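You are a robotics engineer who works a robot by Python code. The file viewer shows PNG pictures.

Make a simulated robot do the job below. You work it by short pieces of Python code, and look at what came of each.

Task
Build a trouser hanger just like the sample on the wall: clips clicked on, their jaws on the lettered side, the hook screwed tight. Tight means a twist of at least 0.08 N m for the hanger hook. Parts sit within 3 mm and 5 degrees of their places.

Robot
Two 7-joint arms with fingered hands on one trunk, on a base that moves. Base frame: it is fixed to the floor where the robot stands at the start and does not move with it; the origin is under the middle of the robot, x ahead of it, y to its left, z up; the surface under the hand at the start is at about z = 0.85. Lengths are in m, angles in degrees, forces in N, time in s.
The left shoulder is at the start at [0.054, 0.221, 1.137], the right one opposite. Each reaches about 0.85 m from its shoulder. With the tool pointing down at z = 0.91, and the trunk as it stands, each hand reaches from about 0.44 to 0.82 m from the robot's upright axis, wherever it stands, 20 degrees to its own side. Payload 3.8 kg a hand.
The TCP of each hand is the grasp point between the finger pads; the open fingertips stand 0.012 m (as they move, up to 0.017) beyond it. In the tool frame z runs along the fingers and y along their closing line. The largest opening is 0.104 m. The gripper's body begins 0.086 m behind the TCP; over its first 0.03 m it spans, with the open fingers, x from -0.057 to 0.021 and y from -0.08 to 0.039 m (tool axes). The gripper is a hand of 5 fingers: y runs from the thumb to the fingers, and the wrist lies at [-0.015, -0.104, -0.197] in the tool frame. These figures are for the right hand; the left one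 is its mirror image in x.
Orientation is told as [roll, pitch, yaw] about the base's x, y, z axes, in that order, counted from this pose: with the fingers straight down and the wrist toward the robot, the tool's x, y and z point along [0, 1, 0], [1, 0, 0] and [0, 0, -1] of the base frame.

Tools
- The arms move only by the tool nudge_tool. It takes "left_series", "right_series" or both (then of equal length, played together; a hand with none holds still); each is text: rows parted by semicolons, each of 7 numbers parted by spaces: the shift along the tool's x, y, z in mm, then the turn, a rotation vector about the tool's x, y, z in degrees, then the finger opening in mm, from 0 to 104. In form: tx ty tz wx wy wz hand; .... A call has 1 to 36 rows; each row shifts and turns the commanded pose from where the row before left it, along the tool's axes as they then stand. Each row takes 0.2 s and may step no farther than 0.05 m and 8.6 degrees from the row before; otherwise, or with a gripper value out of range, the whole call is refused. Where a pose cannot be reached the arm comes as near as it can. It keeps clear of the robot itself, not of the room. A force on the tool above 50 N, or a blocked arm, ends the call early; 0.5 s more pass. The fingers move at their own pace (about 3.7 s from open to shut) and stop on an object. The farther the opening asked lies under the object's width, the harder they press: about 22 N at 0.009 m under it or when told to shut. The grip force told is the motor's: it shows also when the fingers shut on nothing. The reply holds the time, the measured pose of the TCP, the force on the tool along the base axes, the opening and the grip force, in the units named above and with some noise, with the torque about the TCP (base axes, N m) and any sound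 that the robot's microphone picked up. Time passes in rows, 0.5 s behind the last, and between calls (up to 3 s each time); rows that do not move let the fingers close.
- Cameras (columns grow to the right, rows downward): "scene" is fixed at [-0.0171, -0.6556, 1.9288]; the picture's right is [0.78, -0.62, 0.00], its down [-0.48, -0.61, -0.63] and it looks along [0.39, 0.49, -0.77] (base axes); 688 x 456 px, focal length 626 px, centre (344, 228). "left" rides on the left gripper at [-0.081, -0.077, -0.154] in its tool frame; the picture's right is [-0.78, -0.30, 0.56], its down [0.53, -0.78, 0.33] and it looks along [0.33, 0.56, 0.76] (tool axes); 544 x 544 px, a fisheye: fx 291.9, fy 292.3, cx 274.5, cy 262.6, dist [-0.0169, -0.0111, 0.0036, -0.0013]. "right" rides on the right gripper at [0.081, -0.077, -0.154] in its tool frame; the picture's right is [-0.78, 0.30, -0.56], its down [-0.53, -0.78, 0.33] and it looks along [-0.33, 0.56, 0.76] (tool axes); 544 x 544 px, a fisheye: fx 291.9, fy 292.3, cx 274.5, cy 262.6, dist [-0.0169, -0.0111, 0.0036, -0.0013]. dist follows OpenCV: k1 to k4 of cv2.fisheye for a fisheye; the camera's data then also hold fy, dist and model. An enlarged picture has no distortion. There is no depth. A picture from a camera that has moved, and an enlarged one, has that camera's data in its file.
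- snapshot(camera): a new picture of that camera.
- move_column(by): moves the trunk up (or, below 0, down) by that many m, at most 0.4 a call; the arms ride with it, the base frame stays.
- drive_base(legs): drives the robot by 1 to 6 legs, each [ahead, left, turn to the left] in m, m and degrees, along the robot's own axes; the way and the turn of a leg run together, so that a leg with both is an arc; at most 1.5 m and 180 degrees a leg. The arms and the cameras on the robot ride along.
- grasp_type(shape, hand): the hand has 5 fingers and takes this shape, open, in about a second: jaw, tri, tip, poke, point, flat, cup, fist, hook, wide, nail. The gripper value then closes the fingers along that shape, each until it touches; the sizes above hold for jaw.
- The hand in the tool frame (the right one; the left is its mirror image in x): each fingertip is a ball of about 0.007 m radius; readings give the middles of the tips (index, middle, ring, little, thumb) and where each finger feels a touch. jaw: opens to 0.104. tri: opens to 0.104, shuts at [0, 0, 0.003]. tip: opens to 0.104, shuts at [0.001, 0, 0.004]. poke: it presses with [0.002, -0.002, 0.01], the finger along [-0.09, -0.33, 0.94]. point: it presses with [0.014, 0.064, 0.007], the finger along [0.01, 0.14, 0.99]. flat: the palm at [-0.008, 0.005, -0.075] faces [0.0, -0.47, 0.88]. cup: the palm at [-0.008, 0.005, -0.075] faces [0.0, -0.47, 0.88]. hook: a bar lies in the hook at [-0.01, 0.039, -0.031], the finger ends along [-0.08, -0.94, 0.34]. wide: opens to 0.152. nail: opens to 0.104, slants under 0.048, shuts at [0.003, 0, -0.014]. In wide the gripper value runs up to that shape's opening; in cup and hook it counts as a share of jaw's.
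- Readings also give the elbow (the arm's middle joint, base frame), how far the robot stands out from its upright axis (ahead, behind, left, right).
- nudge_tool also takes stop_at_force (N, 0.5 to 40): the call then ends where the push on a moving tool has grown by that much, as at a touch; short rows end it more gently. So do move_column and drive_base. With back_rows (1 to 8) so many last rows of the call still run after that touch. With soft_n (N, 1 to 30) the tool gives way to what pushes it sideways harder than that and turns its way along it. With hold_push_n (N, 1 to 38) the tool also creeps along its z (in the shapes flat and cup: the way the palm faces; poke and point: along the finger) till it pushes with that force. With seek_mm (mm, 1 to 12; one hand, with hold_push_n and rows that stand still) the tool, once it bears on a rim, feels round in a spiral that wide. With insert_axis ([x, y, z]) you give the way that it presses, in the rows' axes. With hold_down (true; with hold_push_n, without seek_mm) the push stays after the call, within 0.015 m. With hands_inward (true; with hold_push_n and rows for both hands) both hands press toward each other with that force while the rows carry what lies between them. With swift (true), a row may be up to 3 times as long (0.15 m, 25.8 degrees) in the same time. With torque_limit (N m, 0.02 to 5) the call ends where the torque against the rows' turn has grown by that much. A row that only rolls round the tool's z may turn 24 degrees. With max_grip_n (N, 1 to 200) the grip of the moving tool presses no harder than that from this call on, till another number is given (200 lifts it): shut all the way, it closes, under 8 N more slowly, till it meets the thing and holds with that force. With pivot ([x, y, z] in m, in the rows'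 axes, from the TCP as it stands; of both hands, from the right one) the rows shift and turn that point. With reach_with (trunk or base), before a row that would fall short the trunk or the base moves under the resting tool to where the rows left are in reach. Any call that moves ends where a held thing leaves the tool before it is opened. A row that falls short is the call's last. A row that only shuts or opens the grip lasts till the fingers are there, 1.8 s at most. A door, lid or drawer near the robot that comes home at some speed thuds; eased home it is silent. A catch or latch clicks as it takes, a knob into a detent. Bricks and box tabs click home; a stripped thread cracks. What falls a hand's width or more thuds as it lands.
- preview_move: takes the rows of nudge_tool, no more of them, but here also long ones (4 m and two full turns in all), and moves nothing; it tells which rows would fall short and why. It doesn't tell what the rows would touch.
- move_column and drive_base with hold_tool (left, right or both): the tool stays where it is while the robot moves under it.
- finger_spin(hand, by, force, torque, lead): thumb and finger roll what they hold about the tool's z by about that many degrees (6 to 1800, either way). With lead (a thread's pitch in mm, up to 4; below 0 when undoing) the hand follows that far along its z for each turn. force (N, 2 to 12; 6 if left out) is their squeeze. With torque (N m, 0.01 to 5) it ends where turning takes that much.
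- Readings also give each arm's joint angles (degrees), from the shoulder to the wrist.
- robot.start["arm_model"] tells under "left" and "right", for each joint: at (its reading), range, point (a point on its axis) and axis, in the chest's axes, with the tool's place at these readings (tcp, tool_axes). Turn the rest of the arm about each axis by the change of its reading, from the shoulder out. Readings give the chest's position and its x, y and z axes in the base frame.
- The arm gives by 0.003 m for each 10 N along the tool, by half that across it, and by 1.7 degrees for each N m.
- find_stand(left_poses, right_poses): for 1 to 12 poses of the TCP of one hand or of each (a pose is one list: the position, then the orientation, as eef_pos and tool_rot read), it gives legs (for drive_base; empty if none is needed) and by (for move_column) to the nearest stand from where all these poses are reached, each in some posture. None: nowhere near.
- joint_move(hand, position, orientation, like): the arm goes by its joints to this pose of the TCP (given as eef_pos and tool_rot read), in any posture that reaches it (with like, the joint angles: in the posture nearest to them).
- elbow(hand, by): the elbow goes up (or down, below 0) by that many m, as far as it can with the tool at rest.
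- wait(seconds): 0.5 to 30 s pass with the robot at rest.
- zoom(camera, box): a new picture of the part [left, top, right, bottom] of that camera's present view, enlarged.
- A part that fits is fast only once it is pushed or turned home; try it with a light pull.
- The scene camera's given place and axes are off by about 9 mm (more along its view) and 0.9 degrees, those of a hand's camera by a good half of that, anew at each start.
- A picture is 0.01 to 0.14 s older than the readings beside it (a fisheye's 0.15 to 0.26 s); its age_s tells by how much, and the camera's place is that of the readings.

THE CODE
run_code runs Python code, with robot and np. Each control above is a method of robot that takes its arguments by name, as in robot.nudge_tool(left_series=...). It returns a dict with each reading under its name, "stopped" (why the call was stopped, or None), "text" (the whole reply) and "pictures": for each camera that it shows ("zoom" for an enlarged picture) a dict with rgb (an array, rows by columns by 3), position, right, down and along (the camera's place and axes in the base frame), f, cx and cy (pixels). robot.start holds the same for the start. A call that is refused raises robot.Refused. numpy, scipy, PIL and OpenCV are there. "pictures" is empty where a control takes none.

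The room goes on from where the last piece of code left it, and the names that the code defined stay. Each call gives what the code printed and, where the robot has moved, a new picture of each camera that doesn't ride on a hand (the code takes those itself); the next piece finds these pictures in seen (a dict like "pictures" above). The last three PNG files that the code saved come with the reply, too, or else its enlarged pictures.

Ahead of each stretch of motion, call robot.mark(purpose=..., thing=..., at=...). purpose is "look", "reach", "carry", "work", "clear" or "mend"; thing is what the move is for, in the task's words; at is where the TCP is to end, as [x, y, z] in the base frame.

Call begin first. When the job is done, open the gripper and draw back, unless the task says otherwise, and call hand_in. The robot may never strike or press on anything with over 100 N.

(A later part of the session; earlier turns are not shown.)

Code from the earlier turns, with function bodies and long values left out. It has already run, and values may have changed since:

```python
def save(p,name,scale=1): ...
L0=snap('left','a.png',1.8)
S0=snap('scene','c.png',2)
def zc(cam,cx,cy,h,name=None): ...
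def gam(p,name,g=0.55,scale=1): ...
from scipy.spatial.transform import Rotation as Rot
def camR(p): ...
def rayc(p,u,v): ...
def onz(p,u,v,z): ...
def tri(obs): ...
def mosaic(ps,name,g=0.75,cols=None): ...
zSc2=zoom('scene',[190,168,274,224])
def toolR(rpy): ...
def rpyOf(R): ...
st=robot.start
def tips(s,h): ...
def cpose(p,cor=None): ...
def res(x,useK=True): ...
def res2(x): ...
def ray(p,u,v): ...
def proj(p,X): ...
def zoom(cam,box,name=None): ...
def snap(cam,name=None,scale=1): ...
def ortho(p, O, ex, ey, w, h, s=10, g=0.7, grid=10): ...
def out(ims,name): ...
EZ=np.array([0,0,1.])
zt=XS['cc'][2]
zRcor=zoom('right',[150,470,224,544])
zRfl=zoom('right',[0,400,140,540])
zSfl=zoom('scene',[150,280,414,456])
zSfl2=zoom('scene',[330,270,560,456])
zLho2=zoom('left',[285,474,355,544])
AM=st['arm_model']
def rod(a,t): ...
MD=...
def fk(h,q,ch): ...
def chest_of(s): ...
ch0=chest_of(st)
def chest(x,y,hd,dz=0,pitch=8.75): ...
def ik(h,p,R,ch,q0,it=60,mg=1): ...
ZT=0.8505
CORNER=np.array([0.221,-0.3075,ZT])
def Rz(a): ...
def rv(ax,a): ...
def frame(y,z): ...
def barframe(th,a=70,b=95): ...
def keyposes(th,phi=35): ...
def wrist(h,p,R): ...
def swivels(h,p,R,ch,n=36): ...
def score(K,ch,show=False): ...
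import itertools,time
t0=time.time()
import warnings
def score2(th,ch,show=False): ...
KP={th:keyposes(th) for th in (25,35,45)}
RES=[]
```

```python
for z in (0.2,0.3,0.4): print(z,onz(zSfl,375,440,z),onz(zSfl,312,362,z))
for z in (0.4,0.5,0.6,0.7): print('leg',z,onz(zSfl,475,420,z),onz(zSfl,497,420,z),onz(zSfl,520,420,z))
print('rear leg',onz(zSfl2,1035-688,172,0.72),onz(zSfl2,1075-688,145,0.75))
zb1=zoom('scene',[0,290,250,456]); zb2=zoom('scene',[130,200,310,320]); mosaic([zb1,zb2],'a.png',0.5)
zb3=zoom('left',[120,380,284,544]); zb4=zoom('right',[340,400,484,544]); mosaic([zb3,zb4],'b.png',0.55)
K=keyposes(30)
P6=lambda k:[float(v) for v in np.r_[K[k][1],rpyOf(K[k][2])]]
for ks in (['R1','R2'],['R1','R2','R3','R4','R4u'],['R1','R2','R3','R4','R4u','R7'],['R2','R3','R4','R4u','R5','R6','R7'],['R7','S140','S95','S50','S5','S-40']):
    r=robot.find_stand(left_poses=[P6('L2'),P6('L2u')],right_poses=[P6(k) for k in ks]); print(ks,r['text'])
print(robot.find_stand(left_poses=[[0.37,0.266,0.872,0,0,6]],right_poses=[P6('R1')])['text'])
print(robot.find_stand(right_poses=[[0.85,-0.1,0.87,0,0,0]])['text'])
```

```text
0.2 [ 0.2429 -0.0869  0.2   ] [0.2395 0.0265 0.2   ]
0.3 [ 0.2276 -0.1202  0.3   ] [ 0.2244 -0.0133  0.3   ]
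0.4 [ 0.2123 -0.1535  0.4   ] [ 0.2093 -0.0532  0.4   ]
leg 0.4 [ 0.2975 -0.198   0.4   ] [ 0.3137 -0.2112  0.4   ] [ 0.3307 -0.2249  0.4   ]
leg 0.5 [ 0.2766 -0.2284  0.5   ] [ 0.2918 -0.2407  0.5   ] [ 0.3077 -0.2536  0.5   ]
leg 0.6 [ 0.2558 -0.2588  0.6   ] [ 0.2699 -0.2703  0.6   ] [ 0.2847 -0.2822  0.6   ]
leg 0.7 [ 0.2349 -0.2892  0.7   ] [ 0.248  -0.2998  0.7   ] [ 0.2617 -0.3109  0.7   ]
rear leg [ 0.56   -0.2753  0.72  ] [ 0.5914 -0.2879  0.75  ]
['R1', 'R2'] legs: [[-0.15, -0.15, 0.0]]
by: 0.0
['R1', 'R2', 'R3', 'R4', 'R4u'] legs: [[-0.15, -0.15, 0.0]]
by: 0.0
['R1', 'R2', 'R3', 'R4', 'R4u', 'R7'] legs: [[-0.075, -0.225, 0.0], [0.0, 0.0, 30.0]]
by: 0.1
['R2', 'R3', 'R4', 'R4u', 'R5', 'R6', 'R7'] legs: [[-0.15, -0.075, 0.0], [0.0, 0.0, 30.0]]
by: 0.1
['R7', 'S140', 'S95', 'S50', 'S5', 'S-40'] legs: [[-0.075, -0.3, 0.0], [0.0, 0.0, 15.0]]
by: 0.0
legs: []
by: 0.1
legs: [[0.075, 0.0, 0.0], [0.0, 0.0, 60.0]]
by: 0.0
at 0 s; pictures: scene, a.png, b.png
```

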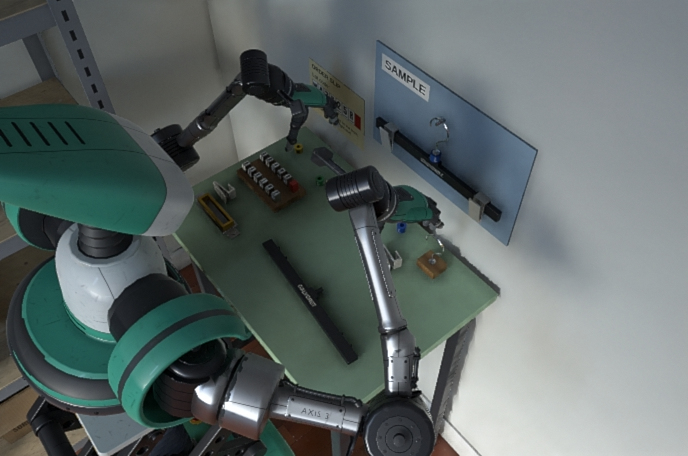

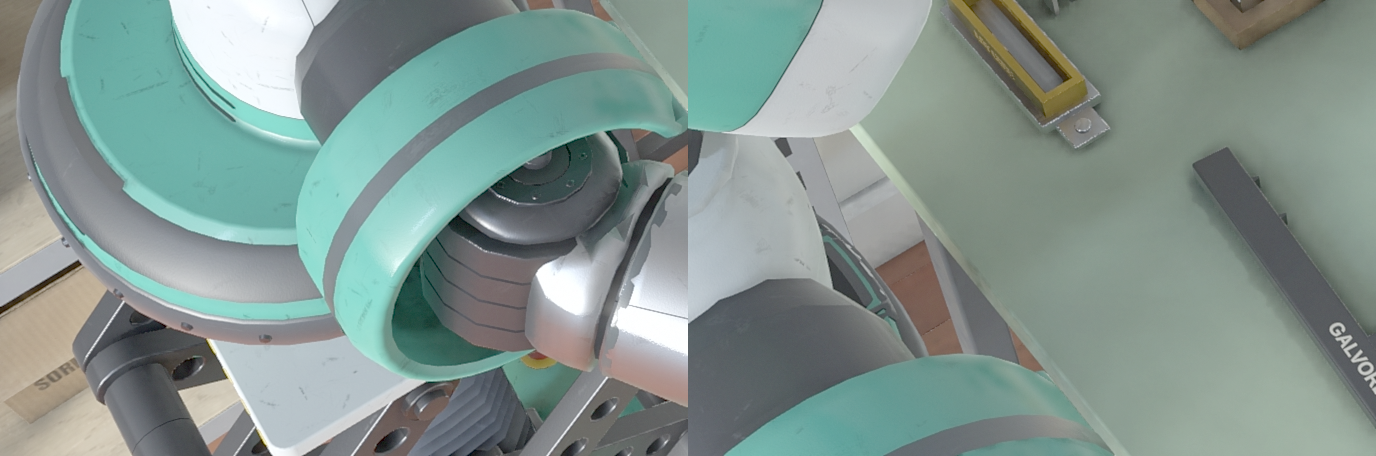

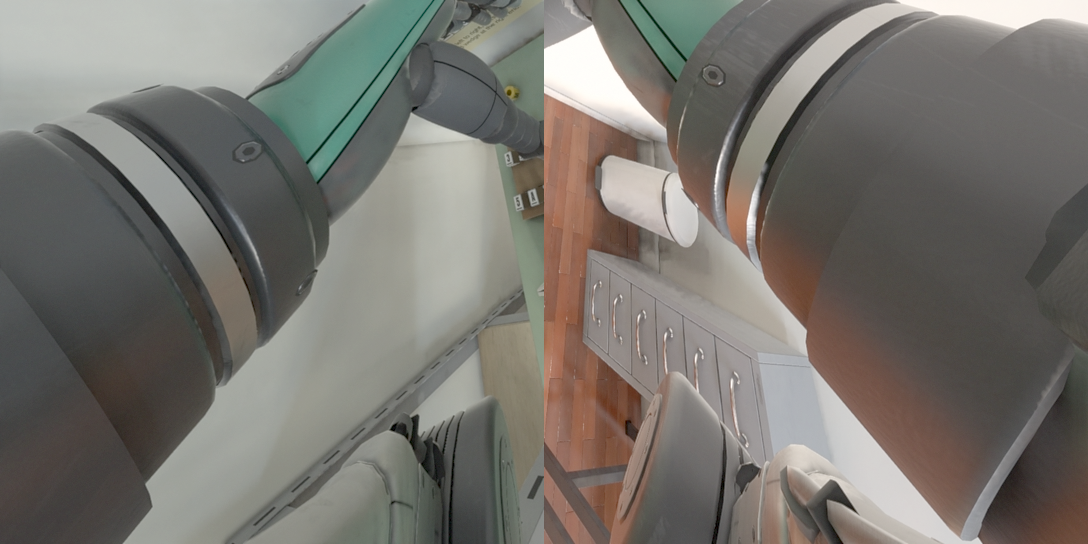

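```python
KP={th:keyposes(th) for th in (30,40)}
RES=[]
for th in KP:
    for x,y,hd,dz in itertools.product(np.arange(-0.16,-0.01,0.015),np.arange(-0.44,-0.19,0.03),(15,22,30,38),(0.06,0.1)):
        s=score2(th,chest(x,y,hd,dz))
        if s>0: RES.append((round(s,1),th,round(x,3),round(y,2),hd,dz))
RES.sort(reverse=True); print(len(RES)); print(np.array(RES[:12]))
score2(40,chest(-0.085,-0.35,28,0.08),True)

S=dict(st)
CMD={h:[np.array(st[h+'_eef_pos']),toolR(st[h+'_tool_rot'])] for h in('left','right')}
CAMOFF={'left':np.array([-0.081,-0.077,-0.154]),'right':np.array([0.081,-0.077,-0.154])}
CMD['left'][0]=np.array([0.5270,0.1346,1.0472]); CMD['right'][0]=np.array([0.4555,-0.2005,1.1002])
OPEN={'left':104,'right':104}
from scipy.spatial.transform import Slerp
def path(h,wps,step=0.035,ang=7.5,ease=True,start=None):
    # wps: list of (p,R,opening); gives poses along a rounded way
    p0,R0_=start or CMD[h]; P=[np.array(p0)]+[np.array(w[0],float) for w in wps]; Rs=[R0_]+[w[1] for w in wps]; Os=[w[2] for w in wps]
    L=[max(np.linalg.norm(P[i+1]-P[i])/step,np.degrees(Rot.from_matrix(Rs[i].T@Rs[i+1]).magnitude())/ang,1e-3) for i in range(len(wps))]
    T=np.r_[0,np.cumsum(L)]; n=int(np.ceil(T[-1]+(1 if ease and T[-1]>1.5 else 0)))
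    w=np.ones(n)
    if ease and T[-1]>1.5: w[0]=w[-1]=0.5
    ts=np.minimum(np.cumsum(w)/w.sum()*T[-1],T[-1]); sl=Slerp(T,Rot.from_matrix(np.array(Rs))); P=np.array(P)
    return [(np.array([np.interp(t,T,P[:,k]) for k in range(3)]),sl(t).as_matrix(),Os[min(np.searchsorted(T,t-1e-9)-1,len(Os)-1)]) for t in ts]
def rows(h,poses,start=None):
    p,R=start or CMD[h]; o=[]
    for p1,R1,g in poses:
        d=R.T@(p1-p)*1000; w=np.degrees(Rot.from_matrix(R.T@R1).as_rotvec())
        o.append(' '.join('%.3f'%v for v in np.r_[d,w])+' %.1f'%g); p,R=p1,R1
    return '; '.join(o)
def prev(left=None,right=None):
    kw={h+'_series':rows(h,ps) for h,ps in(('left',left),('right',right)) if ps}
    print(robot.preview_move(**kw)['text'])
prev(left=path('left',[([0.372,0.266,0.93],toolR([0,0,6.7]),36),([0.372,0.266,0.871],toolR([0,0,6.7]),36)]))
```

```text
97
[[12.1   30.    -0.085 -0.41  38.     0.1  ]
 [11.1   40.    -0.1   -0.41  38.     0.06 ]
 [10.8   40.    -0.025 -0.38  22.     0.1  ]
 [10.6   40.    -0.055 -0.44  38.     0.1  ]
 [10.4   40.    -0.04  -0.41  30.     0.1  ]
 [ 9.7   30.    -0.1   -0.41  38.     0.06 ]
 [ 9.6   30.    -0.07  -0.38  30.     0.1  ]
 [ 9.6   30.    -0.085 -0.38  30.     0.06 ]
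 [ 9.4   40.    -0.085 -0.38  30.     0.06 ]
 [ 9.3   30.    -0.055 -0.44  38.     0.1  ]
 [ 9.    30.    -0.04  -0.41  30.     0.1  ]
 [ 8.9   40.    -0.085 -0.41  38.     0.1  ]]
R1 [ 91. 100.] 0.38 [ 0.3449 -0.0249 -0.1121]
R2 [74. 15.] 0.484 [ 0.2572 -0.2541 -0.4315]
L2 [30. 50.] 0.391 [ 0.228   0.2392 -0.3423]
L2u [23. 50.] 0.339 [ 0.2195  0.2392 -0.287 ]
R3 [ 49. 100.] 0.496 [ 0.5074 -0.1109 -0.1248]
R4 [ 71. -10.] 0.343 [ 0.2681 -0.0536 -0.1941]
R4u [79. -5.] 0.315 [ 0.2611 -0.0536 -0.1486]
R7 [ 67. 100.] 0.543 [ 0.5744 -0.1271  0.0122]
R5_-40 None 0.624 [ 0.6201 -0.0153 -0.1011]
R5_-25 [ 48. 100.] 0.604 [ 0.6108 -0.0541 -0.1025]
R5_-10 [ 37. 100.] 0.595 [ 0.6117 -0.0941 -0.1024]
R6_0 None 0.241 [ 0.2243 -0.1124 -0.1109]
R6_25 None 0.248 [ 0.2583 -0.169  -0.1057]
R6_50 [ 23. 100.] 0.29 [ 0.3128 -0.2056 -0.0973]
S-90 [118. 100.] 0.433 [0.3877 0.0364 0.0143]
S-60 [120. 100.] 0.394 [0.3339 0.041  0.0061]
S-30 [116. 100.] 0.342 [ 0.2849  0.0178 -0.0015]
S0 [105. 100.] 0.289 [ 0.254  -0.0271 -0.0062]
S30 None 0.252 [ 0.2495 -0.0816 -0.0069]
S60 None 0.25 [ 0.2725 -0.1312 -0.0034]
S90 [ 42. 100.] 0.283 [ 0.3168 -0.1624  0.0034]
S120 [ 48. 100.] 0.336 [ 0.3707 -0.167   0.0117]
S150 [ 66. 100.] 0.388 [ 0.4196 -0.1438  0.0193]
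S180 [ 84. 100.] 0.429 [ 0.4505 -0.0989  0.024 ]
left hand would fall short: row 7, 8 (row 7: joint 4 at its end (1 is at the shoulder); short by 0.028 m and 1.0 degrees; the last pose is in reach with the trunk moved by 0.05 m; with reach_with the robot looks for a place from which the rows are in reach)
left fingertips at the last pose, as now bent (base frame): [[0.43, 0.267, 0.868], [0.429, 0.284, 0.867], [0.428, 0.301, 0.871], [0.423, 0.316, 0.89], [0.313, 0.259, 0.869]]
at 0 s; pictures: scene
```

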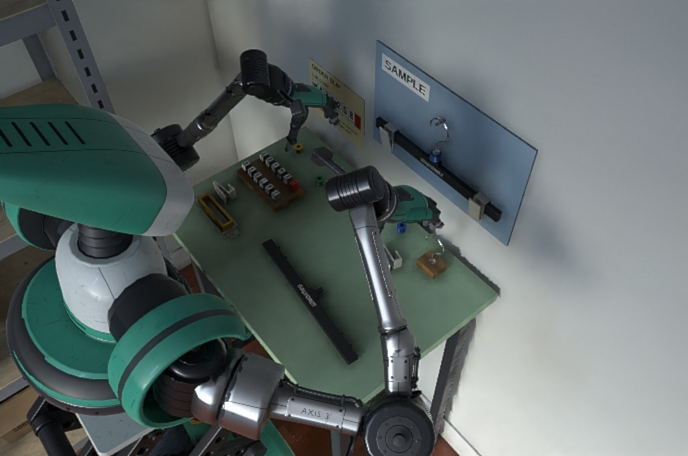

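```python
def score3(th,x,y,hd,dz,show=False):
    K=KP[th]; c,r,f=barframe(th); ch=chest(x,y,hd,dz); ch2=chest(x,y,hd,0.21)
    K0={k:v for k,v in K.items() if k[0]!='S' and k not in('R5','R6')}
    s=score(K0,ch,show)
    if s<0 and not show: return s
    s=min(s,max(score({'R5_%d'%y:('right',np.array([0.6144,-0.058,0.865]),toolR([35,0,y]))},ch,show) for y in (-25,-10,5)))
    s=min(s,max(score({'R6_%d'%y:('right',c+0.065*EZ,toolR([35,0,y]))},ch,show) for y in (25,50,70)))
    ys=np.arange(-60,181,30); ss=[score({'S%d'%y:('right',c+0.13*EZ,toolR([0,0,y]))},ch2,show) for y in ys]
    return min(s,score({'L2':K['L2']},ch2,show),max(min(ss[i:i+7]) for i in range(len(ys)-6)))
barframe.__defaults__=(80,100)
KP={th:keyposes(th) for th in (30,40)}
RES=[]
for th in KP:
    for x,y,hd,dz in itertools.product(np.arange(-0.19,-0.01,0.02),np.arange(-0.36,-0.05,0.04),(0,10,20,30),(0.06,0.1)):
        s=score3(th,x,y,hd,dz)
        if s>0: RES.append((round(s,1),th,round(x,3),round(y,2),hd,dz))
RES.sort(reverse=True); print(len(RES)); print(np.array(RES[:20]))
KP[35]=keyposes(35); score3(35,-0.13,-0.2,17,0.07,True)
```

```text
192
[[38.   30.   -0.11 -0.32 30.    0.06]
 [35.8  40.   -0.11 -0.32 30.    0.06]
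 [35.6  40.   -0.07 -0.36 30.    0.06]
 [33.1  30.   -0.09 -0.28 20.    0.06]
 [32.3  30.   -0.07 -0.32 20.    0.06]
 [32.1  40.   -0.05 -0.36 30.    0.1 ]
 [32.1  40.   -0.05 -0.36 30.    0.06]
 [31.6  40.   -0.07 -0.36 30.    0.1 ]
 [31.6  30.   -0.07 -0.36 30.    0.1 ]
 [31.1  40.   -0.09 -0.36 30.    0.06]
 [31.1  30.   -0.09 -0.36 30.    0.06]
 [29.   30.   -0.09 -0.32 30.    0.1 ]
 [29.   30.   -0.09 -0.32 30.    0.06]
 [28.8  40.   -0.15 -0.28 30.    0.06]
 [28.8  30.   -0.15 -0.28 30.    0.06]
 [28.1  30.   -0.13 -0.24 20.    0.06]
 [27.4  40.   -0.09 -0.32 30.    0.1 ]
 [27.4  40.   -0.09 -0.32 30.    0.06]
 [27.3  30.   -0.07 -0.36 30.    0.06]
 [27.1  30.   -0.05 -0.32 20.    0.1 ]]
R1 [ 80. 100.] 0.335 [ 0.3411 -0.1165 -0.1026]
R2 [75. 35.] 0.5 [ 0.2842 -0.3474 -0.4172]
L2 [21. 10.] 0.382 [ 0.2041  0.1416 -0.3359]
L2u [13. 10.] 0.331 [ 0.1956  0.1416 -0.2805]
R3 [ 36. 100.] 0.493 [ 0.5169 -0.1707 -0.1132]
R4 [56. -5.] 0.308 [ 0.2742 -0.1431 -0.183 ]
R4u [62. -5.] 0.277 [ 0.2672 -0.1431 -0.1376]
R7 [ 58. 100.] 0.549 [ 0.5855 -0.1699  0.024 ]
R5_-25 [ 38. 100.] 0.582 [ 0.6001 -0.105  -0.1045]
R5_-10 [ 25. 100.] 0.586 [ 0.6115 -0.1461 -0.1027]
R5_5 [ 22. 100.] 0.603 [ 0.633  -0.1828 -0.0994]
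R6_25 [ 16. 100.] 0.276 [ 0.2902 -0.2792 -0.1011]
R6_50 [ 29. 100.] 0.339 [ 0.3561 -0.3026 -0.091 ]
R6_70 [ 47. 100.] 0.389 [ 0.4121 -0.2995 -0.0823]
S-60 [105. 100.] 0.373 [ 0.3423 -0.042  -0.1242]
S-30 [ 97. 100.] 0.325 [ 0.2986 -0.0742 -0.1309]
S0 [79. -5.] 0.289 [ 0.2768 -0.1243 -0.1343]
S30 [ 55. 100.] 0.28 [ 0.2826 -0.1787 -0.1334]
S60 [ 31. 100.] 0.303 [ 0.3145 -0.2228 -0.1285]
S90 [ 31. 100.] 0.347 [ 0.3639 -0.2449 -0.1208]
S120 [ 49. 100.] 0.395 [ 0.4177 -0.239  -0.1126]
S150 [ 69. 100.] 0.435 [ 0.4613 -0.2068 -0.1059]
S180 [ 85. 100.] 0.46 [ 0.4832 -0.1567 -0.1025]
L2 [43. 15.] 0.515 [ 0.2254  0.1416 -0.4742]
at 0 s; pictures: none, as the robot has not moved
```

```python
LOG=[]
def upd(r,show=('left','right')):
    global S
    S={**S,**{k:v for k,v in r.items() if k!='pictures'}}; LOG.append({k:v for k,v in r.items() if k!='pictures'})
    known=set(st.keys())
    print('t',r.get('clock'),'stopped:',r['stopped'],{k:v for k,v in r.items() if k not in known})
    for h in show:
        p=np.array(S[h+'_eef_pos']); R=toolR(S[h+'_tool_rot'])
        print(' ',h,p,S[h+'_tool_rot'],'off cmd mm',np.round((p-CMD[h][0])*1000,1),'deg',np.round(np.degrees(Rot.from_matrix(R@CMD[h][1].T).as_rotvec()),1))
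        print('    F',S[h+'_contact_force'],'M',S[h+'_moment'],'gap',S[h+'_finger_gap'],'grip',S[h+'_gripper_force'],'q',S[h+'_joint angles'])
    return r
def go(left=None,right=None,**kw):
    hs=[(h,ps) for h,ps in(('left',left),('right',right)) if ps]
    n=max(len(ps) for h,ps in hs)
    a={h+'_series':rows(h,list(ps)+[ps[-1]]*(n-len(ps))) for h,ps in hs}
    r=robot.nudge_tool(**a,**kw)
    for h,ps in hs: CMD[h]=[ps[-1][0].copy(),ps[-1][1].copy()]; OPEN[h]=ps[-1][2]
    return upd(r,[h for h,_ in hs])
def mark(purpose,thing,at): robot.mark(purpose=purpose,thing=thing,at=[round(float(v),4) for v in at])
# clip frame: origin at the outer top of the U over the slot's middle, on the upper face; axes r (down), u, f
def clipframe(O,a,b,tip):
    w=lambda q:np.array([O[0]+q[1]/1000,O[1]-q[0]/1000,O[2]])
    u=w(b)-w(tip); u/=np.linalg.norm(u); f=np.cross(-EZ,u)
    return (w(a)+w(b))/2,u,f
C2=clipframe([0.37,0.28,zt],(22.8,15.9),(24.9,-2.2),(-28.2,-8.4))
C1=clipframe([0.53,-0.11,zt],(21.3,18.0),(17.3,0.2),(-35.2,12.1))
print(C1,C2)
G2=C2[0]-0.0090*C2[1]+0.0055*C2[2]; G2[2]=0.871; RG2=frame(-C2[2],-EZ); print(G2,rpyOf(RG2))
mark('reach','left clip',G2)
r=upd(robot.move_column(by=0.06,hold_tool='left')); print(S['chest position'],S['chest axes'])
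CMD['right'][0]=CMD['right'][0]+[0,0,0.06]
pl=path('left',[(G2+[0.012,-0.01,0.07],RG2,36),(G2+[0.002,0,0.035],RG2,36)]); pl+= [pl[-1]]*2
prev(left=pl)
```

```text
(array([ 0.5391, -0.1293,  0.8763]), array([-0.2211, -0.9753,  0.    ]), array([-0.9753,  0.2211,  0.    ])) (array([0.3769, 0.2562, 0.8763]), array([ 0.116 , -0.9933,  0.    ]), array([-0.9933, -0.116 ,  0.    ]))
[0.3703 0.2645 0.871 ] [0.     0.     6.6597]
t 1.4 stopped: the arm was blocked (no touch is felt); the commanded pose is now the measured one {'the left forearm leant on something, up to 22 N': '', 'stops so far': 1}
  left [0.5268 0.1337 1.0469] [0.0, 0.0, 0.0] off cmd mm [-0.2 -0.9 -0.3] deg [0. 0. 0.]
    F [-0.1, 0.0, 0.7] M [0.01, 0.01, 0.01] gap 0.1036 grip 0.2 q [56.6, 25.3, -29.9, 112.9, 30.2, -109.5, 38.0]
  right [ 0.4522 -0.1997  1.1399] [0.0, 0.0, 0.0] off cmd mm [-3.3  0.8 39.7] deg [0. 0. 0.]
    F [-0.7, 0.2, 0.9] M [-0.01, -0.02, 0.0] gap 0.1038 grip 0.0 q [83.6, 57.5, -44.7, 123.6, -110.5, 103.4, -126.6]
[0.0015, -0.0004, 1.1773] [[0.9937, 0.0001, -0.1121], [-0.0001, 1.0, 0.0], [0.1121, 0.0, 0.9937]]
left hand would fall short: row 7, 8 (row 7: joint 4 at its end (1 is at the shoulder); short by 0.006 m and 0.0 degrees; the last pose is in reach with the trunk moved by 0.05 m; with reach_with the robot looks for a place from which the rows are in reach)
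left fingertips at the last pose, as now bent (base frame): [[0.43, 0.264, 0.903], [0.43, 0.281, 0.902], [0.429, 0.298, 0.906], [0.424, 0.313, 0.925], [0.314, 0.257, 0.904]]
at 1 s; pictures: scene
```

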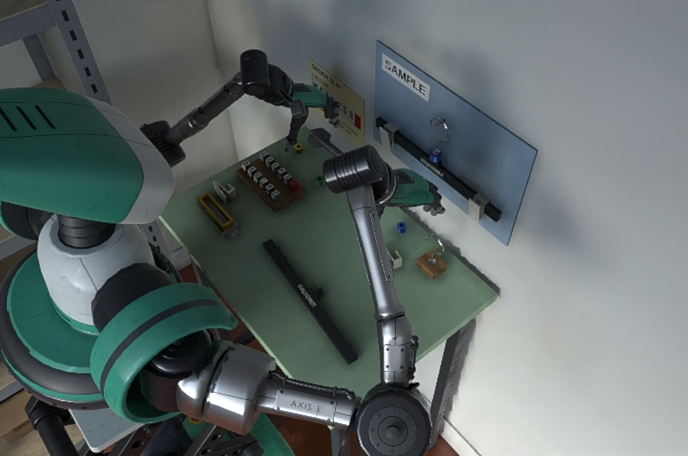

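```python
print(r['text'])
za=zoom('scene',[120,30,350,190]); gam(za,'a.png',0.6,1.5)
R1=snap('right'); L1=snap('left'); mosaic([L1,R1],'b.png',0.6)
for h in MD: 
    t,R,P,A=fk(h,S[h+'_joint angles'],chest_of(S)); print(h,t); print(P)
print(onz(S0,160/2,125/2,1.2),onz(S0,160/2,125/2,1.0))
```

```text
clock: 1.4
left_eef_pos: [0.5268, 0.1337, 1.0469]
left_tool_rot: [0.0, 0.0, 0.0]
left_contact_force: [-0.1, 0.0, 0.7]
left_moment: [0.01, 0.01, 0.01]
left_finger_gap: 0.1036
left_gripper_force: 0.2
left_shape: jaw
left_fingertips: [[-0.0051, 0.0574, 0.004], [0.011, 0.0586, 0.0035], [0.0281, 0.0606, 0.0001], [0.0431, 0.0572, -0.0192], [0.0, -0.06, 0.0022]]
left_joint angles: [56.6, 25.3, -29.9, 112.9, 30.2, -109.5, 38.0]
left_elbow: [0.2664, 0.3345, 1.0197]
right_eef_pos: [0.4522, -0.1997, 1.1399]
right_tool_rot: [0.0, 0.0, 0.0]
right_contact_force: [-0.7, 0.2, 0.9]
right_moment: [-0.01, -0.02, 0.0]
right_finger_gap: 0.1038
right_gripper_force: 0.0
right_shape: jaw
right_fingertips: [[0.0061, 0.0585, 0.0032], [-0.0109, 0.0589, 0.0041], [-0.0279, 0.0587, 0.0004], [-0.0428, 0.0564, -0.0188], [0.0001, -0.0594, 0.0023]]
right_joint angles: [83.6, 57.5, -44.7, 123.6, -110.5, 103.4, -126.6]
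right_elbow: [0.2167, -0.4546, 1.1561]
the left forearm leant on something, up to 22 N
trunk travel left (down, up): [-0.252, 0.205]
robot x, y, heading: [0.0015, 0.0008, -0.1]
stands out: [0.602, 0.33, 0.405, 0.533]
chest position: [0.0015, -0.0004, 1.1773]
chest axes: [[0.9937, 0.0001, -0.1121], [-0.0001, 1.0, 0.0], [0.1121, 0.0, 0.9937]]
stops so far: 1
stopped: the arm was blocked (no touch is felt); the commanded pose is now the measured one
left [0.5251 0.1332 1.0465]
[[0.041  0.1517 1.173 ]
 [0.041  0.2207 1.173 ]
 [0.1017 0.2582 1.1224]
 [0.2649 0.3322 1.0197]
 [0.3333 0.2776 1.0848]
 [0.4207 0.148  1.2438]
 [0.4538 0.1481 1.1998]]
right [ 0.4514 -0.2001  1.1391]
[[ 0.041  -0.1524  1.173 ]
 [ 0.041  -0.2215  1.173 ]
 [ 0.0869 -0.2953  1.1626]
 [ 0.2157 -0.4566  1.1548]
 [ 0.2746 -0.3891  1.2171]
 [ 0.3467 -0.2148  1.3361]
 [ 0.3799 -0.2149  1.2923]]
[0.208 0.444 1.2  ] [0.2709 0.7472 1.    ]
at 1 s; pictures: a.png, b.png
```

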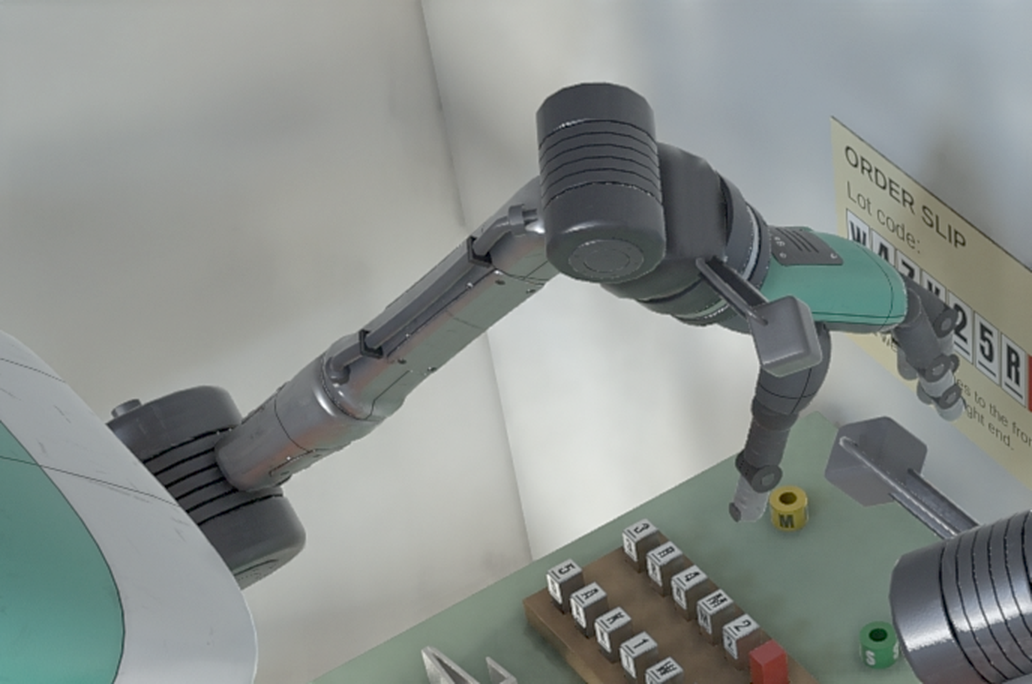

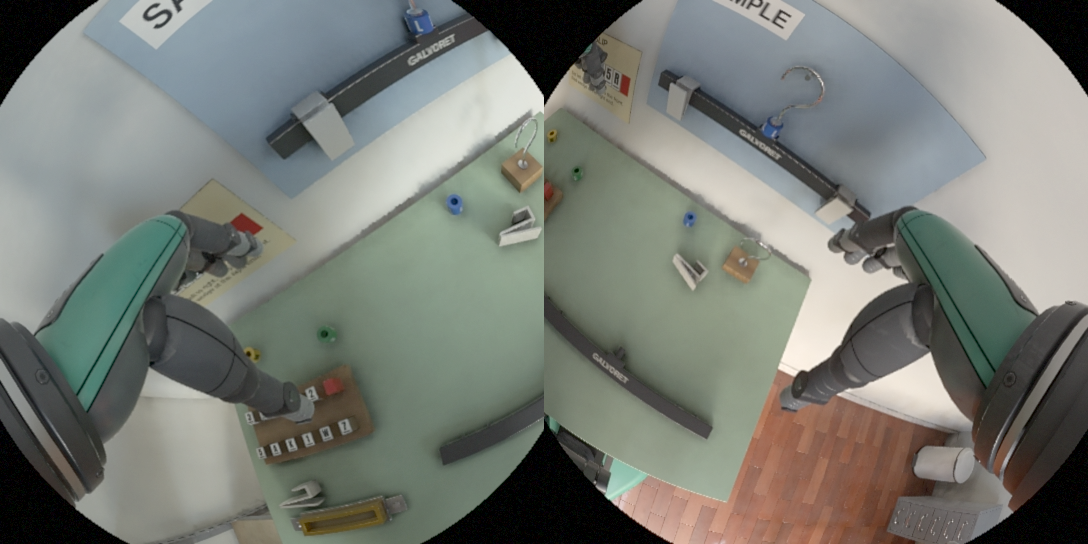

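```python
def vline(obs):
    A=[];b=[]
    for p,u,v in obs:
        o,d=ray(p,u,v); n=np.array([-d[1],d[0]]); n/=np.linalg.norm(n); A.append(n); b.append(n@o[:2])
    return np.linalg.lstsq(np.array(A),np.array(b),rcond=None)[0]
print('post',vline([(S0,160/2,108/2),(zb3,300,493),(zb3,480,334)]))
print('post edges',vline([(S0,185/2,108/2),(zb3,290,490)]),vline([(S0,140/2,108/2),(zb3,315,497)]))
zp=zoom('scene',[30,0,210,280]); zp2=zoom('left',[150,444,300,544]); 
out([(255*(p['rgb']/255.)**.6).astype(np.uint8) for p in(zp,zp2)],'a.png')
print('room corner',vline([(za,450,150),(L0,400/1.8,725/1.8)]))
```

```text
post [0.2577 0.6494]
post edges [0.277 0.62 ] [0.2409 0.6678]
room corner [0.4976 0.2237]
at 1 s; pictures: a.png
```

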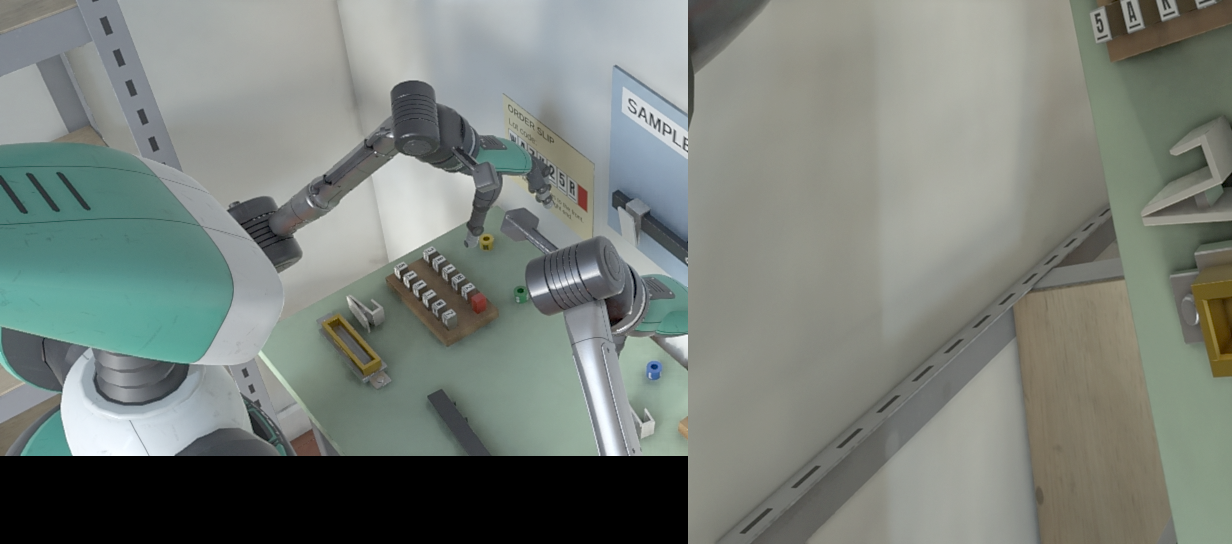

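```python
def sync(h):
    t,R,_,_=fk(h,S[h+'_joint angles'],chest_of(S))
    CMD[h]=[np.array(S[h+'_eef_pos']),toolR(S[h+'_tool_rot'])]
sync('left');sync('right')
def chest(x,y,hd,dz=0):
    d=min(dz,0.13)
    return np.array([x,y,0])+Rz(hd)@np.array([0.0145-0.37*d,0,1.1425+dz]),Rz(hd)@Rot.from_euler('y',8.75-66*d,degrees=True).as_matrix()
KP={th:keyposes(th) for th in (30,35,40)}
for th in KP: KP[th]['L1']=('left',G2,RG2)
RES=[]
for th in KP:
    for x,y,hd in itertools.product(np.arange(-0.19,-0.01,0.02),np.arange(-0.36,-0.05,0.03),(0,10,15,20,25,30)):
        s=score3(th,x,y,hd,0.035)
        if s>0: RES.append((round(s,1),th,round(x,3),round(y,2),hd))
RES.sort(reverse=True); print(len(RES)); print(np.array(RES[:16]))
score3(35,-0.115,-0.27,23,0.035,True)
```

```text
315
[[40.3  30.   -0.09 -0.3  25.  ]
 [38.8  35.   -0.07 -0.33 25.  ]
 [37.4  30.   -0.07 -0.3  20.  ]
 [34.7  40.   -0.05 -0.36 25.  ]
 [34.5  35.   -0.07 -0.33 30.  ]
 [33.5  30.   -0.07 -0.3  25.  ]
 [33.4  35.   -0.05 -0.36 25.  ]
 [33.3  40.   -0.07 -0.33 25.  ]
 [32.4  35.   -0.09 -0.3  25.  ]
 [32.4  30.   -0.11 -0.3  30.  ]
 [32.2  40.   -0.05 -0.36 30.  ]
 [32.1  35.   -0.05 -0.33 20.  ]
 [31.9  30.   -0.09 -0.27 20.  ]
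 [31.1  35.   -0.07 -0.3  20.  ]
 [30.6  35.   -0.05 -0.33 25.  ]
 [30.2  30.   -0.07 -0.33 25.  ]]
R1 [ 87. 100.] 0.346 [ 0.3452 -0.0807 -0.0801]
R2 [67. 25.] 0.455 [ 0.2522 -0.2995 -0.3948]
L2 [18. 35.] 0.358 [ 0.2266  0.1938 -0.3045]
L2u [10. 35.] 0.309 [ 0.2204  0.1938 -0.2489]
R3 [ 44. 100.] 0.489 [ 0.5138 -0.1526 -0.0986]
R4 [72. -5.] 0.307 [ 0.2727 -0.0989 -0.158 ]
R4u [77. -5.] 0.282 [ 0.2676 -0.0989 -0.1123]
R7 [ 64. 100.] 0.552 [ 0.5875 -0.1611  0.0358]
L1 [ 38. 100.] 0.544 [ 0.5666  0.3461 -0.046 ]
R5_-25 [ 44. 100.] 0.585 [ 0.6037 -0.096  -0.0924]
R5_-10 [ 31. 100.] 0.584 [ 0.6108 -0.138  -0.0916]
R5_5 [ 24. 100.] 0.597 [ 0.6285 -0.1768 -0.0896]
R6_25 None 0.251 [ 0.2777 -0.2373 -0.0784]
R6_50 [ 25. 100.] 0.313 [ 0.3412 -0.2675 -0.0712]
R6_70 [ 41. 100.] 0.367 [ 0.3975 -0.2704 -0.0649]
S-60 [102. 100.] 0.435 [ 0.3754 -0.0063 -0.1737]
S-30 [ 95. 100.] 0.385 [ 0.3281 -0.0338 -0.1738]
S0 [ 81. 100.] 0.344 [ 0.3009 -0.0813 -0.1739]
S30 [ 59. 100.] 0.325 [ 0.301  -0.136  -0.1739]
S60 [ 35. 100.] 0.339 [ 0.3285 -0.1833 -0.1738]
S90 [ 29. 100.] 0.379 [ 0.3759 -0.2105 -0.1737]
S120 [ 46. 100.] 0.428 [ 0.4306 -0.2103 -0.1735]
S150 [ 66. 100.] 0.473 [ 0.4779 -0.1828 -0.1734]
S180 [ 84. 100.] 0.504 [ 0.5051 -0.1354 -0.1733]
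L2 [44. 35.] 0.537 [ 0.2277  0.1938 -0.5023]
at 1 s; pictures: none, as the robot has not moved
```

```python
mark('reach','left clip',G2)
r=upd(robot.drive_base(legs=[[-0.16,-0.2455,22]])); print(S['robot x, y, heading'],S['chest position'],S['stands out'])
sync('left');sync('right')
pl=path('left',[(G2+[0.0,-0.025,0.075],RG2,36),(G2+[0.002,0,0.04],RG2,36)],step=0.025); pl+= [pl[-1]]*1
print(len(pl)); prev(left=pl)
```

```text
t 3.1 stopped: stopped in leg 1: the robot was blocked (the scanner: something stands in an arm's way); the commanded pose is now the measured one {'stops so far': 2, 'stopped in leg 1': "the robot was blocked (the scanner: something stands in an arm's way); the commanded pose is now the measured one"}
  left [0.5273 0.1337 1.0464] [0.0, 0.1, 0.0] off cmd mm [ 0.5  0.  -0.5] deg [0.  0.1 0. ]
    F [0.6, 0.6, 0.5] M [0.03, 0.01, 0.02] gap 0.1036 grip 0.0 q [56.5, 25.4, -29.8, 113.0, 30.2, -109.5, 38.1]
  right [ 0.4529 -0.1996  1.139 ] [0.0, 0.0, 0.0] off cmd mm [ 0.7  0.1 -0.9] deg [0. 0. 0.]
    F [-0.2, 0.8, 0.3] M [0.03, -0.03, -0.05] gap 0.1038 grip 0.0 q [83.6, 57.5, -44.7, 123.5, -110.5, 103.4, -126.6]
[0.0017, 0.0008, -0.1] [0.0031, 0.0006, 1.1783] [0.603, 0.33, 0.405, 0.533]
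13
left hand would fall short: row 9, 10 (row 9: joint 4 at its end (1 is at the shoulder); short by 0.025 m and 1.0 degrees; the last pose is in reach with the trunk moved by 0.05 m; with reach_with the robot looks for a place from which the rows are in reach)
left fingertips at the last pose, as now bent (base frame): [[0.43, 0.265, 0.908], [0.429, 0.282, 0.907], [0.428, 0.299, 0.911], [0.423, 0.314, 0.93], [0.313, 0.258, 0.909]]
at 3 s; pictures: scene
```

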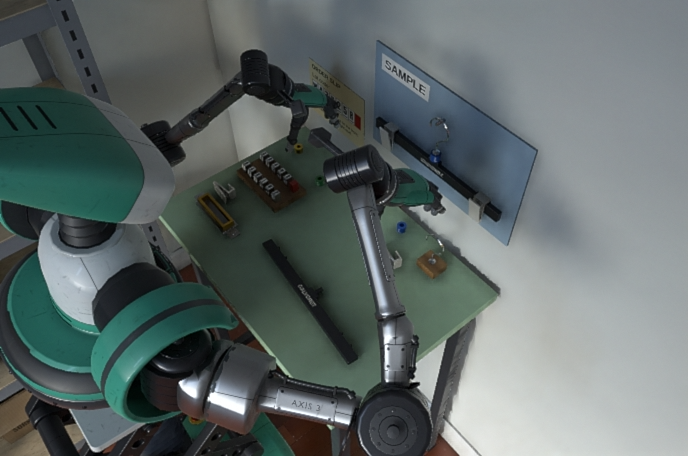

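```python
print('rear post',vline([(zp,58,75),(zp,72,110),(zb3,300,493),(zb3,480,334)]))
for nm,(u,v) in {'front post left edge':(112,100),'front post right edge':(152,100),'low l':(238,385),'low r':(258,385)}.items():
    o,d=ray(zp,u,v); print(nm,[ (o+d*(x-o[0])/d[0]).round(3) for x in (0.16,0.18,0.2,0.22)])
# the board's end edge in the left camera, and the top shelf's corner in the scene
for z in (0.2,0.3,0.4,0.5,0.6,0.7): print(z,onz(zp2,1012-688,295,z),onz(zp2,1125-688,281,z),onz(zp2,1040-688,540,z))
zq=zoom('scene',[90,90,200,190]); zq2=zoom('left',[180,490,260,544]); zq3=zoom('right',[0,100,90,330])
out([(255*(p['rgb']/255.)**.55).astype(np.uint8) for p in(zq,zq2,zq3)],'a.png')
```

```text
rear post [0.2018 0.8207]
front post left edge [array([0.16 , 0.289, 1.311]), array([0.18 , 0.394, 1.243]), array([0.2  , 0.499, 1.175]), array([0.22 , 0.604, 1.107])]
front post right edge [array([0.16 , 0.128, 1.402]), array([0.18 , 0.215, 1.344]), array([0.2  , 0.302, 1.286]), array([0.22 , 0.39 , 1.227])]
low l [array([0.16 , 0.25 , 0.889]), array([0.18 , 0.351, 0.774]), array([0.2  , 0.451, 0.659]), array([0.22 , 0.552, 0.544])]
low r [array([0.16 , 0.143, 0.993]), array([0.18 , 0.232, 0.89 ]), array([0.2  , 0.321, 0.787]), array([0.22 , 0.41 , 0.684])]
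0.2 [0.1017 1.1754 0.2   ] [0.0994 0.9173 0.2   ] [-0.1462  1.1754  0.2   ]
0.3 [0.1369 1.0624 0.3   ] [0.1349 0.8302 0.3   ] [-0.0861  1.0624  0.3   ]
0.4 [0.1721 0.9494 0.4   ] [0.1703 0.7431 0.4   ] [-0.026   0.9494  0.4   ]
0.5 [0.2074 0.8364 0.5   ] [0.2058 0.656  0.5   ] [0.0341 0.8364 0.5   ]
0.6 [0.2426 0.7234 0.6   ] [0.2413 0.5689 0.6   ] [0.0942 0.7234 0.6   ]
0.7 [0.2778 0.6104 0.7   ] [0.2767 0.4818 0.7   ] [0.1544 0.6104 0.7   ]
at 3 s; pictures: a.png
```

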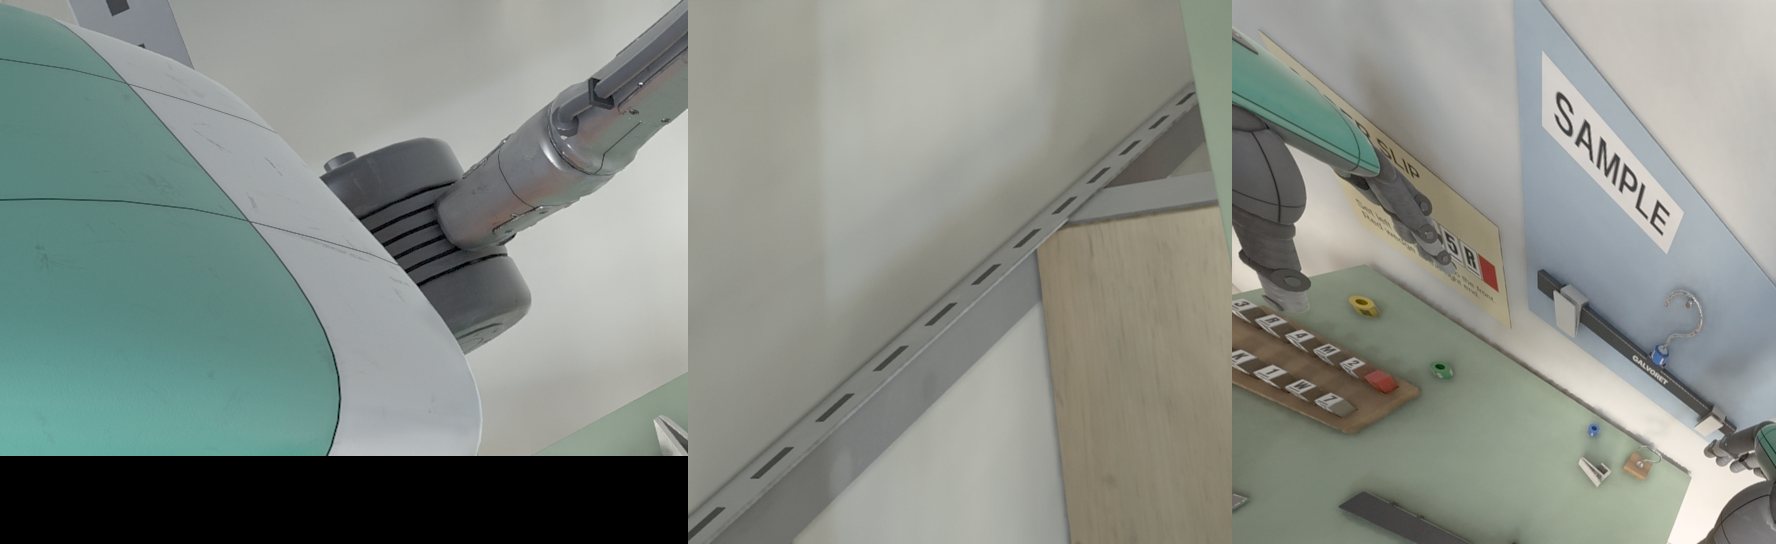

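```python
mark('reach','left clip',G2)
r=upd(robot.drive_base(legs=[[-0.05,-0.10,0],[-0.092,-0.156,22]])); print(S['robot x, y, heading'],S['chest position'],S['stands out'],S['left_elbow'])
sync('left');sync('right')
pl=path('left',[(G2+[0.0,-0.025,0.075],RG2,36),(G2+[0.002,0,0.04],RG2,36)],step=0.025); pl+= [pl[-1]]*1
print(len(pl)); prev(left=pl)
def simq(h,poses,q=None,ch=None,every=1):
    q=np.array(S[h+'_joint angles'] if q is None else q,float); ch=ch or chest_of(S)
    for i,(p,R,g) in enumerate(poses):
        q,e,P=ik(h,p,R,ch,q)
        if i%every==0 or i==len(poses)-1 or e>1e-3: print(i,np.round(q),'err %.1f'%(e*1000),'elbow',P[3].round(3),'wrist',P[5].round(3))
    return q
simq('left',pl,every=3)
```

```text
t 5.3 stopped: stopped in leg 1: the robot was blocked (no touch is felt); the commanded pose is now the measured one {'the left forearm leant on something, up to 31 N': '', 'stops so far': 3, 'stopped in leg 1': 'the robot was blocked (no touch is felt); the commanded pose is now the measured one'}
  left [0.5264 0.1347 1.0466] [0.0, 0.1, 0.0] off cmd mm [-0.9  1.   0.2] deg [0. 0. 0.]
    F [0.4, 0.6, 0.1] M [-0.02, 0.0, 0.0] gap 0.1036 grip 0.0 q [56.6, 25.4, -29.8, 112.9, 30.3, -109.5, 38.0]
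  right [ 0.4532 -0.1995  1.1391] [0.0, 0.0, 0.0] off cmd mm [0.3 0.1 0.1] deg [0. 0. 0.]
    F [-0.6, 0.2, -0.1] M [-0.01, 0.03, -0.01] gap 0.1038 grip 0.0 q [83.6, 57.4, -44.7, 123.5, -110.5, 103.4, -126.6]
[0.0016, 0.001, -0.1] [0.003, 0.001, 1.1783] [0.603, 0.33, 0.406, 0.533] [0.2633, 0.3324, 1.018]
13
left hand would fall short: row 9, 10 (row 9: joint 4 at its end (1 is at the shoulder); short by 0.023 m and 1.0 degrees; the last pose is in reach with the trunk moved by 0.05 m; with reach_with the robot looks for a place from which the rows are in reach)
left fingertips at the last pose, as now bent (base frame): [[0.43, 0.265, 0.909], [0.429, 0.282, 0.908], [0.428, 0.299, 0.912], [0.424, 0.314, 0.931], [0.313, 0.258, 0.91]]
0 [  55.   27.  -29.  115.   30. -110.   39.] err 0.0 elbow [0.259 0.34  1.015] wrist [0.414 0.155 1.239]
3 [  42.   35.  -24.  129.   31. -110.   42.] err 0.0 elbow [0.207 0.379 0.989] wrist [0.362 0.185 1.205]
6 [  25.   43.  -14.  140.   32. -106.   44.] err 0.0 elbow [0.139 0.417 0.976] wrist [0.31  0.215 1.172]
7 [  18.   45.  -10.  143.   33. -104.   45.] err 2.8 elbow [0.114 0.426 0.975] wrist [0.297 0.226 1.162]
8 [  14.   44.   -6.  143.   33. -104.   42.] err 14.4 elbow [0.099 0.421 0.966] wrist [0.296 0.237 1.155]
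9 [   8.   40.   -1.  143.   31. -104.   37.] err 20.4 elbow [0.077 0.409 0.951] wrist [0.294 0.251 1.142]
10 [  0.  36.   4. 143.  27. -99.  31.] err 15.9 elbow [0.047 0.398 0.939] wrist [0.288 0.265 1.12 ]
11 [ -3.  33.   6. 143.  25. -97.  28.] err 12.9 elbow [0.033 0.386 0.93 ] wrist [0.284 0.272 1.11 ]
12 [ -2.  30.   7. 143.  24. -98.  25.] err 12.9 elbow [0.033 0.373 0.922] wrist [0.284 0.272 1.11 ]
at 5 s; pictures: scene
```

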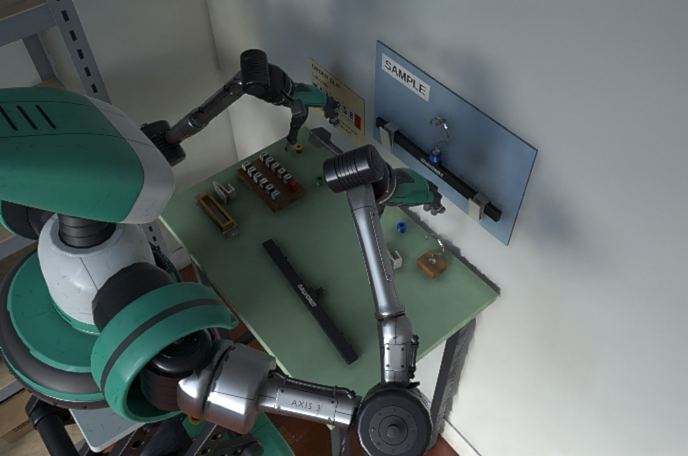

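```python
for z in (0.1,0.2,0.3,0.4): print(z,onz(zRfl,198,415,z),onz(zRfl,300,320,z),onz(zRfl,414,215,z),'|',onz(zSfl,380,450,z),onz(zSfl,312,362,z))
zq=zoom('scene',[200,356,400,456]); zq2=zoom('right',[20,430,130,540]); zq3=zoom('scene',[130,200,250,300])
out([(255*(p['rgb']/255.)**.5).astype(np.uint8) for p in(zq,zq2,zq3)],'a.png')
t,R,P,A=fk('left',S['left_joint angles'],chest_of(S)); print(P[3],A[3])
```

```text
0.1 [-0.2916 -0.143   0.1   ] [-0.1996 -0.1964  0.1   ] [-0.0646 -0.277   0.1   ] | [ 0.256  -0.0662  0.1   ] [0.2545 0.0664 0.1   ]
0.2 [-0.234  -0.1407  0.2   ] [-0.15   -0.1896  0.2   ] [-0.0267 -0.2631  0.2   ] | [ 0.2408 -0.0988  0.2   ] [0.2395 0.0265 0.2   ]
0.3 [-0.1764 -0.1385  0.3   ] [-0.1003 -0.1827  0.3   ] [ 0.0113 -0.2493  0.3   ] | [ 0.2256 -0.1315  0.3   ] [ 0.2244 -0.0133  0.3   ]
0.4 [-0.1188 -0.1362  0.4   ] [-0.0507 -0.1758  0.4   ] [ 0.0493 -0.2354  0.4   ] | [ 0.2105 -0.1641  0.4   ] [ 0.2093 -0.0532  0.4   ]
[0.266  0.3343 1.0206] [-0.0323 -0.7841 -0.6198]
at 5 s; pictures: a.png
```

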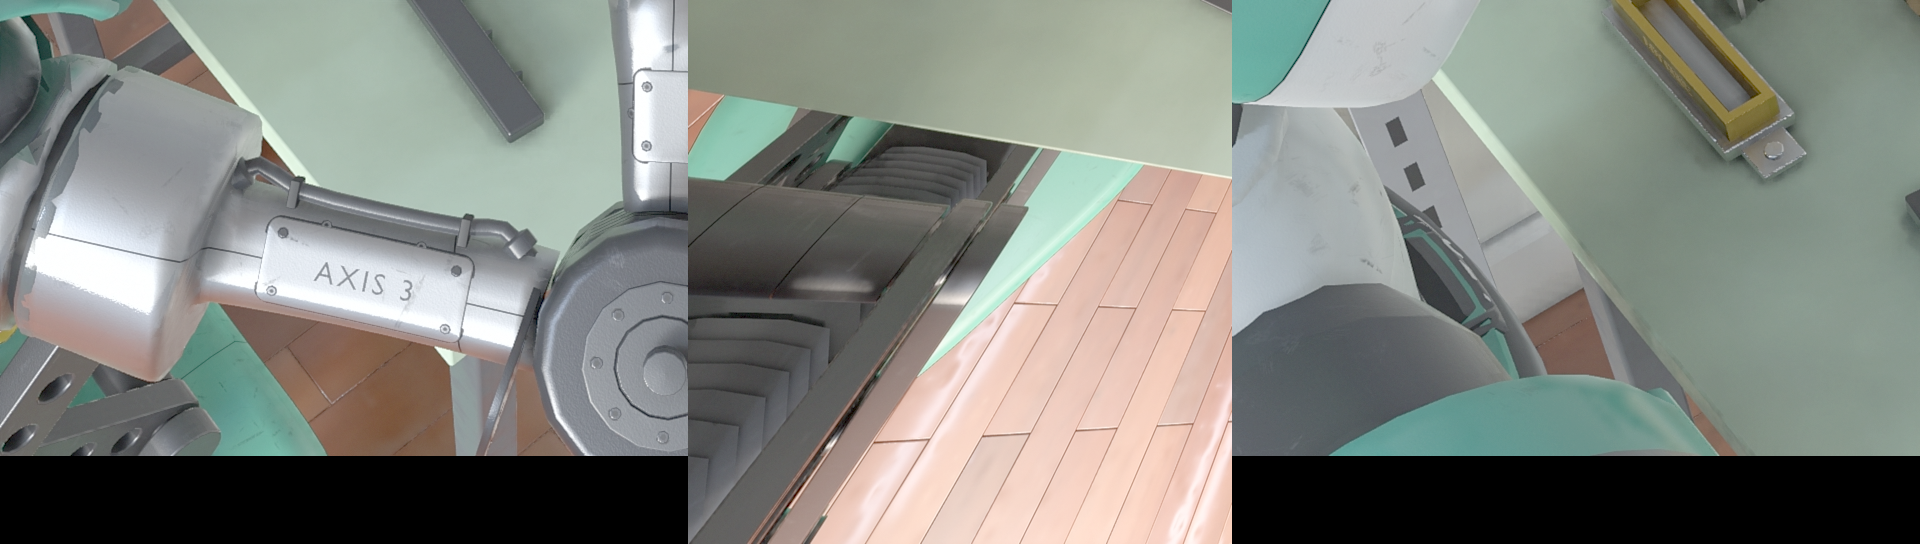

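```python
mark('reach','left clip',G2)
r=upd(robot.drive_base(legs=[[0.004,-0.09,0],[-0.149,-0.156,22]])); print(S['robot x, y, heading'],S['chest position'],S['stands out'],S['left_elbow'])
sync('left');sync('right')
pl=path('left',[(G2+[0.0,-0.025,0.075],RG2,36),(G2+[0.002,0,0.04],RG2,36)],step=0.025); pl+= [pl[-1]]*1
print(len(pl)); prev(left=pl)
simq('left',pl,every=3)
```

```text
t 8.1 stopped: None {'stops so far': 3}
  left [0.3208 0.0597 1.0469] [-0.1, 0.1, 22.9] off cmd mm [-205.6  -75.     0.3] deg [-0.1 -0.  22.9]
    F [0.1, -0.2, -0.2] M [0.01, -0.01, -0.01] gap 0.1036 grip 0.0 q [56.6, 25.4, -29.8, 112.9, 30.3, -109.5, 38.0]
  right [ 0.3822 -0.2743  1.139 ] [-0.1, 0.0, 22.8] off cmd mm [-71.  -74.8  -0.1] deg [-0.1 -0.  22.8]
    F [0.4, 0.0, -0.2] M [-0.03, -0.01, 0.01] gap 0.1038 grip 0.1 q [83.6, 57.4, -44.7, 123.5, -110.5, 103.4, -126.6]
[-0.1105, -0.2693, 22.5] [-0.1101, -0.2648, 1.1781] [0.604, 0.368, 0.407, 0.532] [0.0059, 0.1414, 1.023]
13
every row is in reach
left fingertips at the last pose, as now bent (base frame): [[0.432, 0.265, 0.909], [0.431, 0.282, 0.909], [0.43, 0.299, 0.913], [0.426, 0.314, 0.932], [0.315, 0.258, 0.91]]
0 [  56.   26.  -29.  112.   31. -108.   36.] err 0.2 elbow [-0.001  0.147  1.018] wrist [0.221 0.045 1.239]
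3 [ 52.  31. -25. 105.  36. -96.  25.] err 0.0 elbow [-0.027  0.162  1.014] wrist [0.235 0.113 1.206]
6 [ 51.  34. -23.  93.  41. -86.  11.] err 0.0 elbow [-0.039  0.17   1.016] wrist [0.251 0.182 1.172]
9 [ 53.  34. -22.  79.  46. -77.  -3.] err 0.0 elbow [-0.035  0.173  1.022] wrist [0.265 0.247 1.136]
12 [ 52.  34. -22.  73.  46. -73.  -7.] err 0.0 elbow [-0.035  0.171  1.019] wrist [0.267 0.267 1.108]
at 8 s; pictures: scene
```

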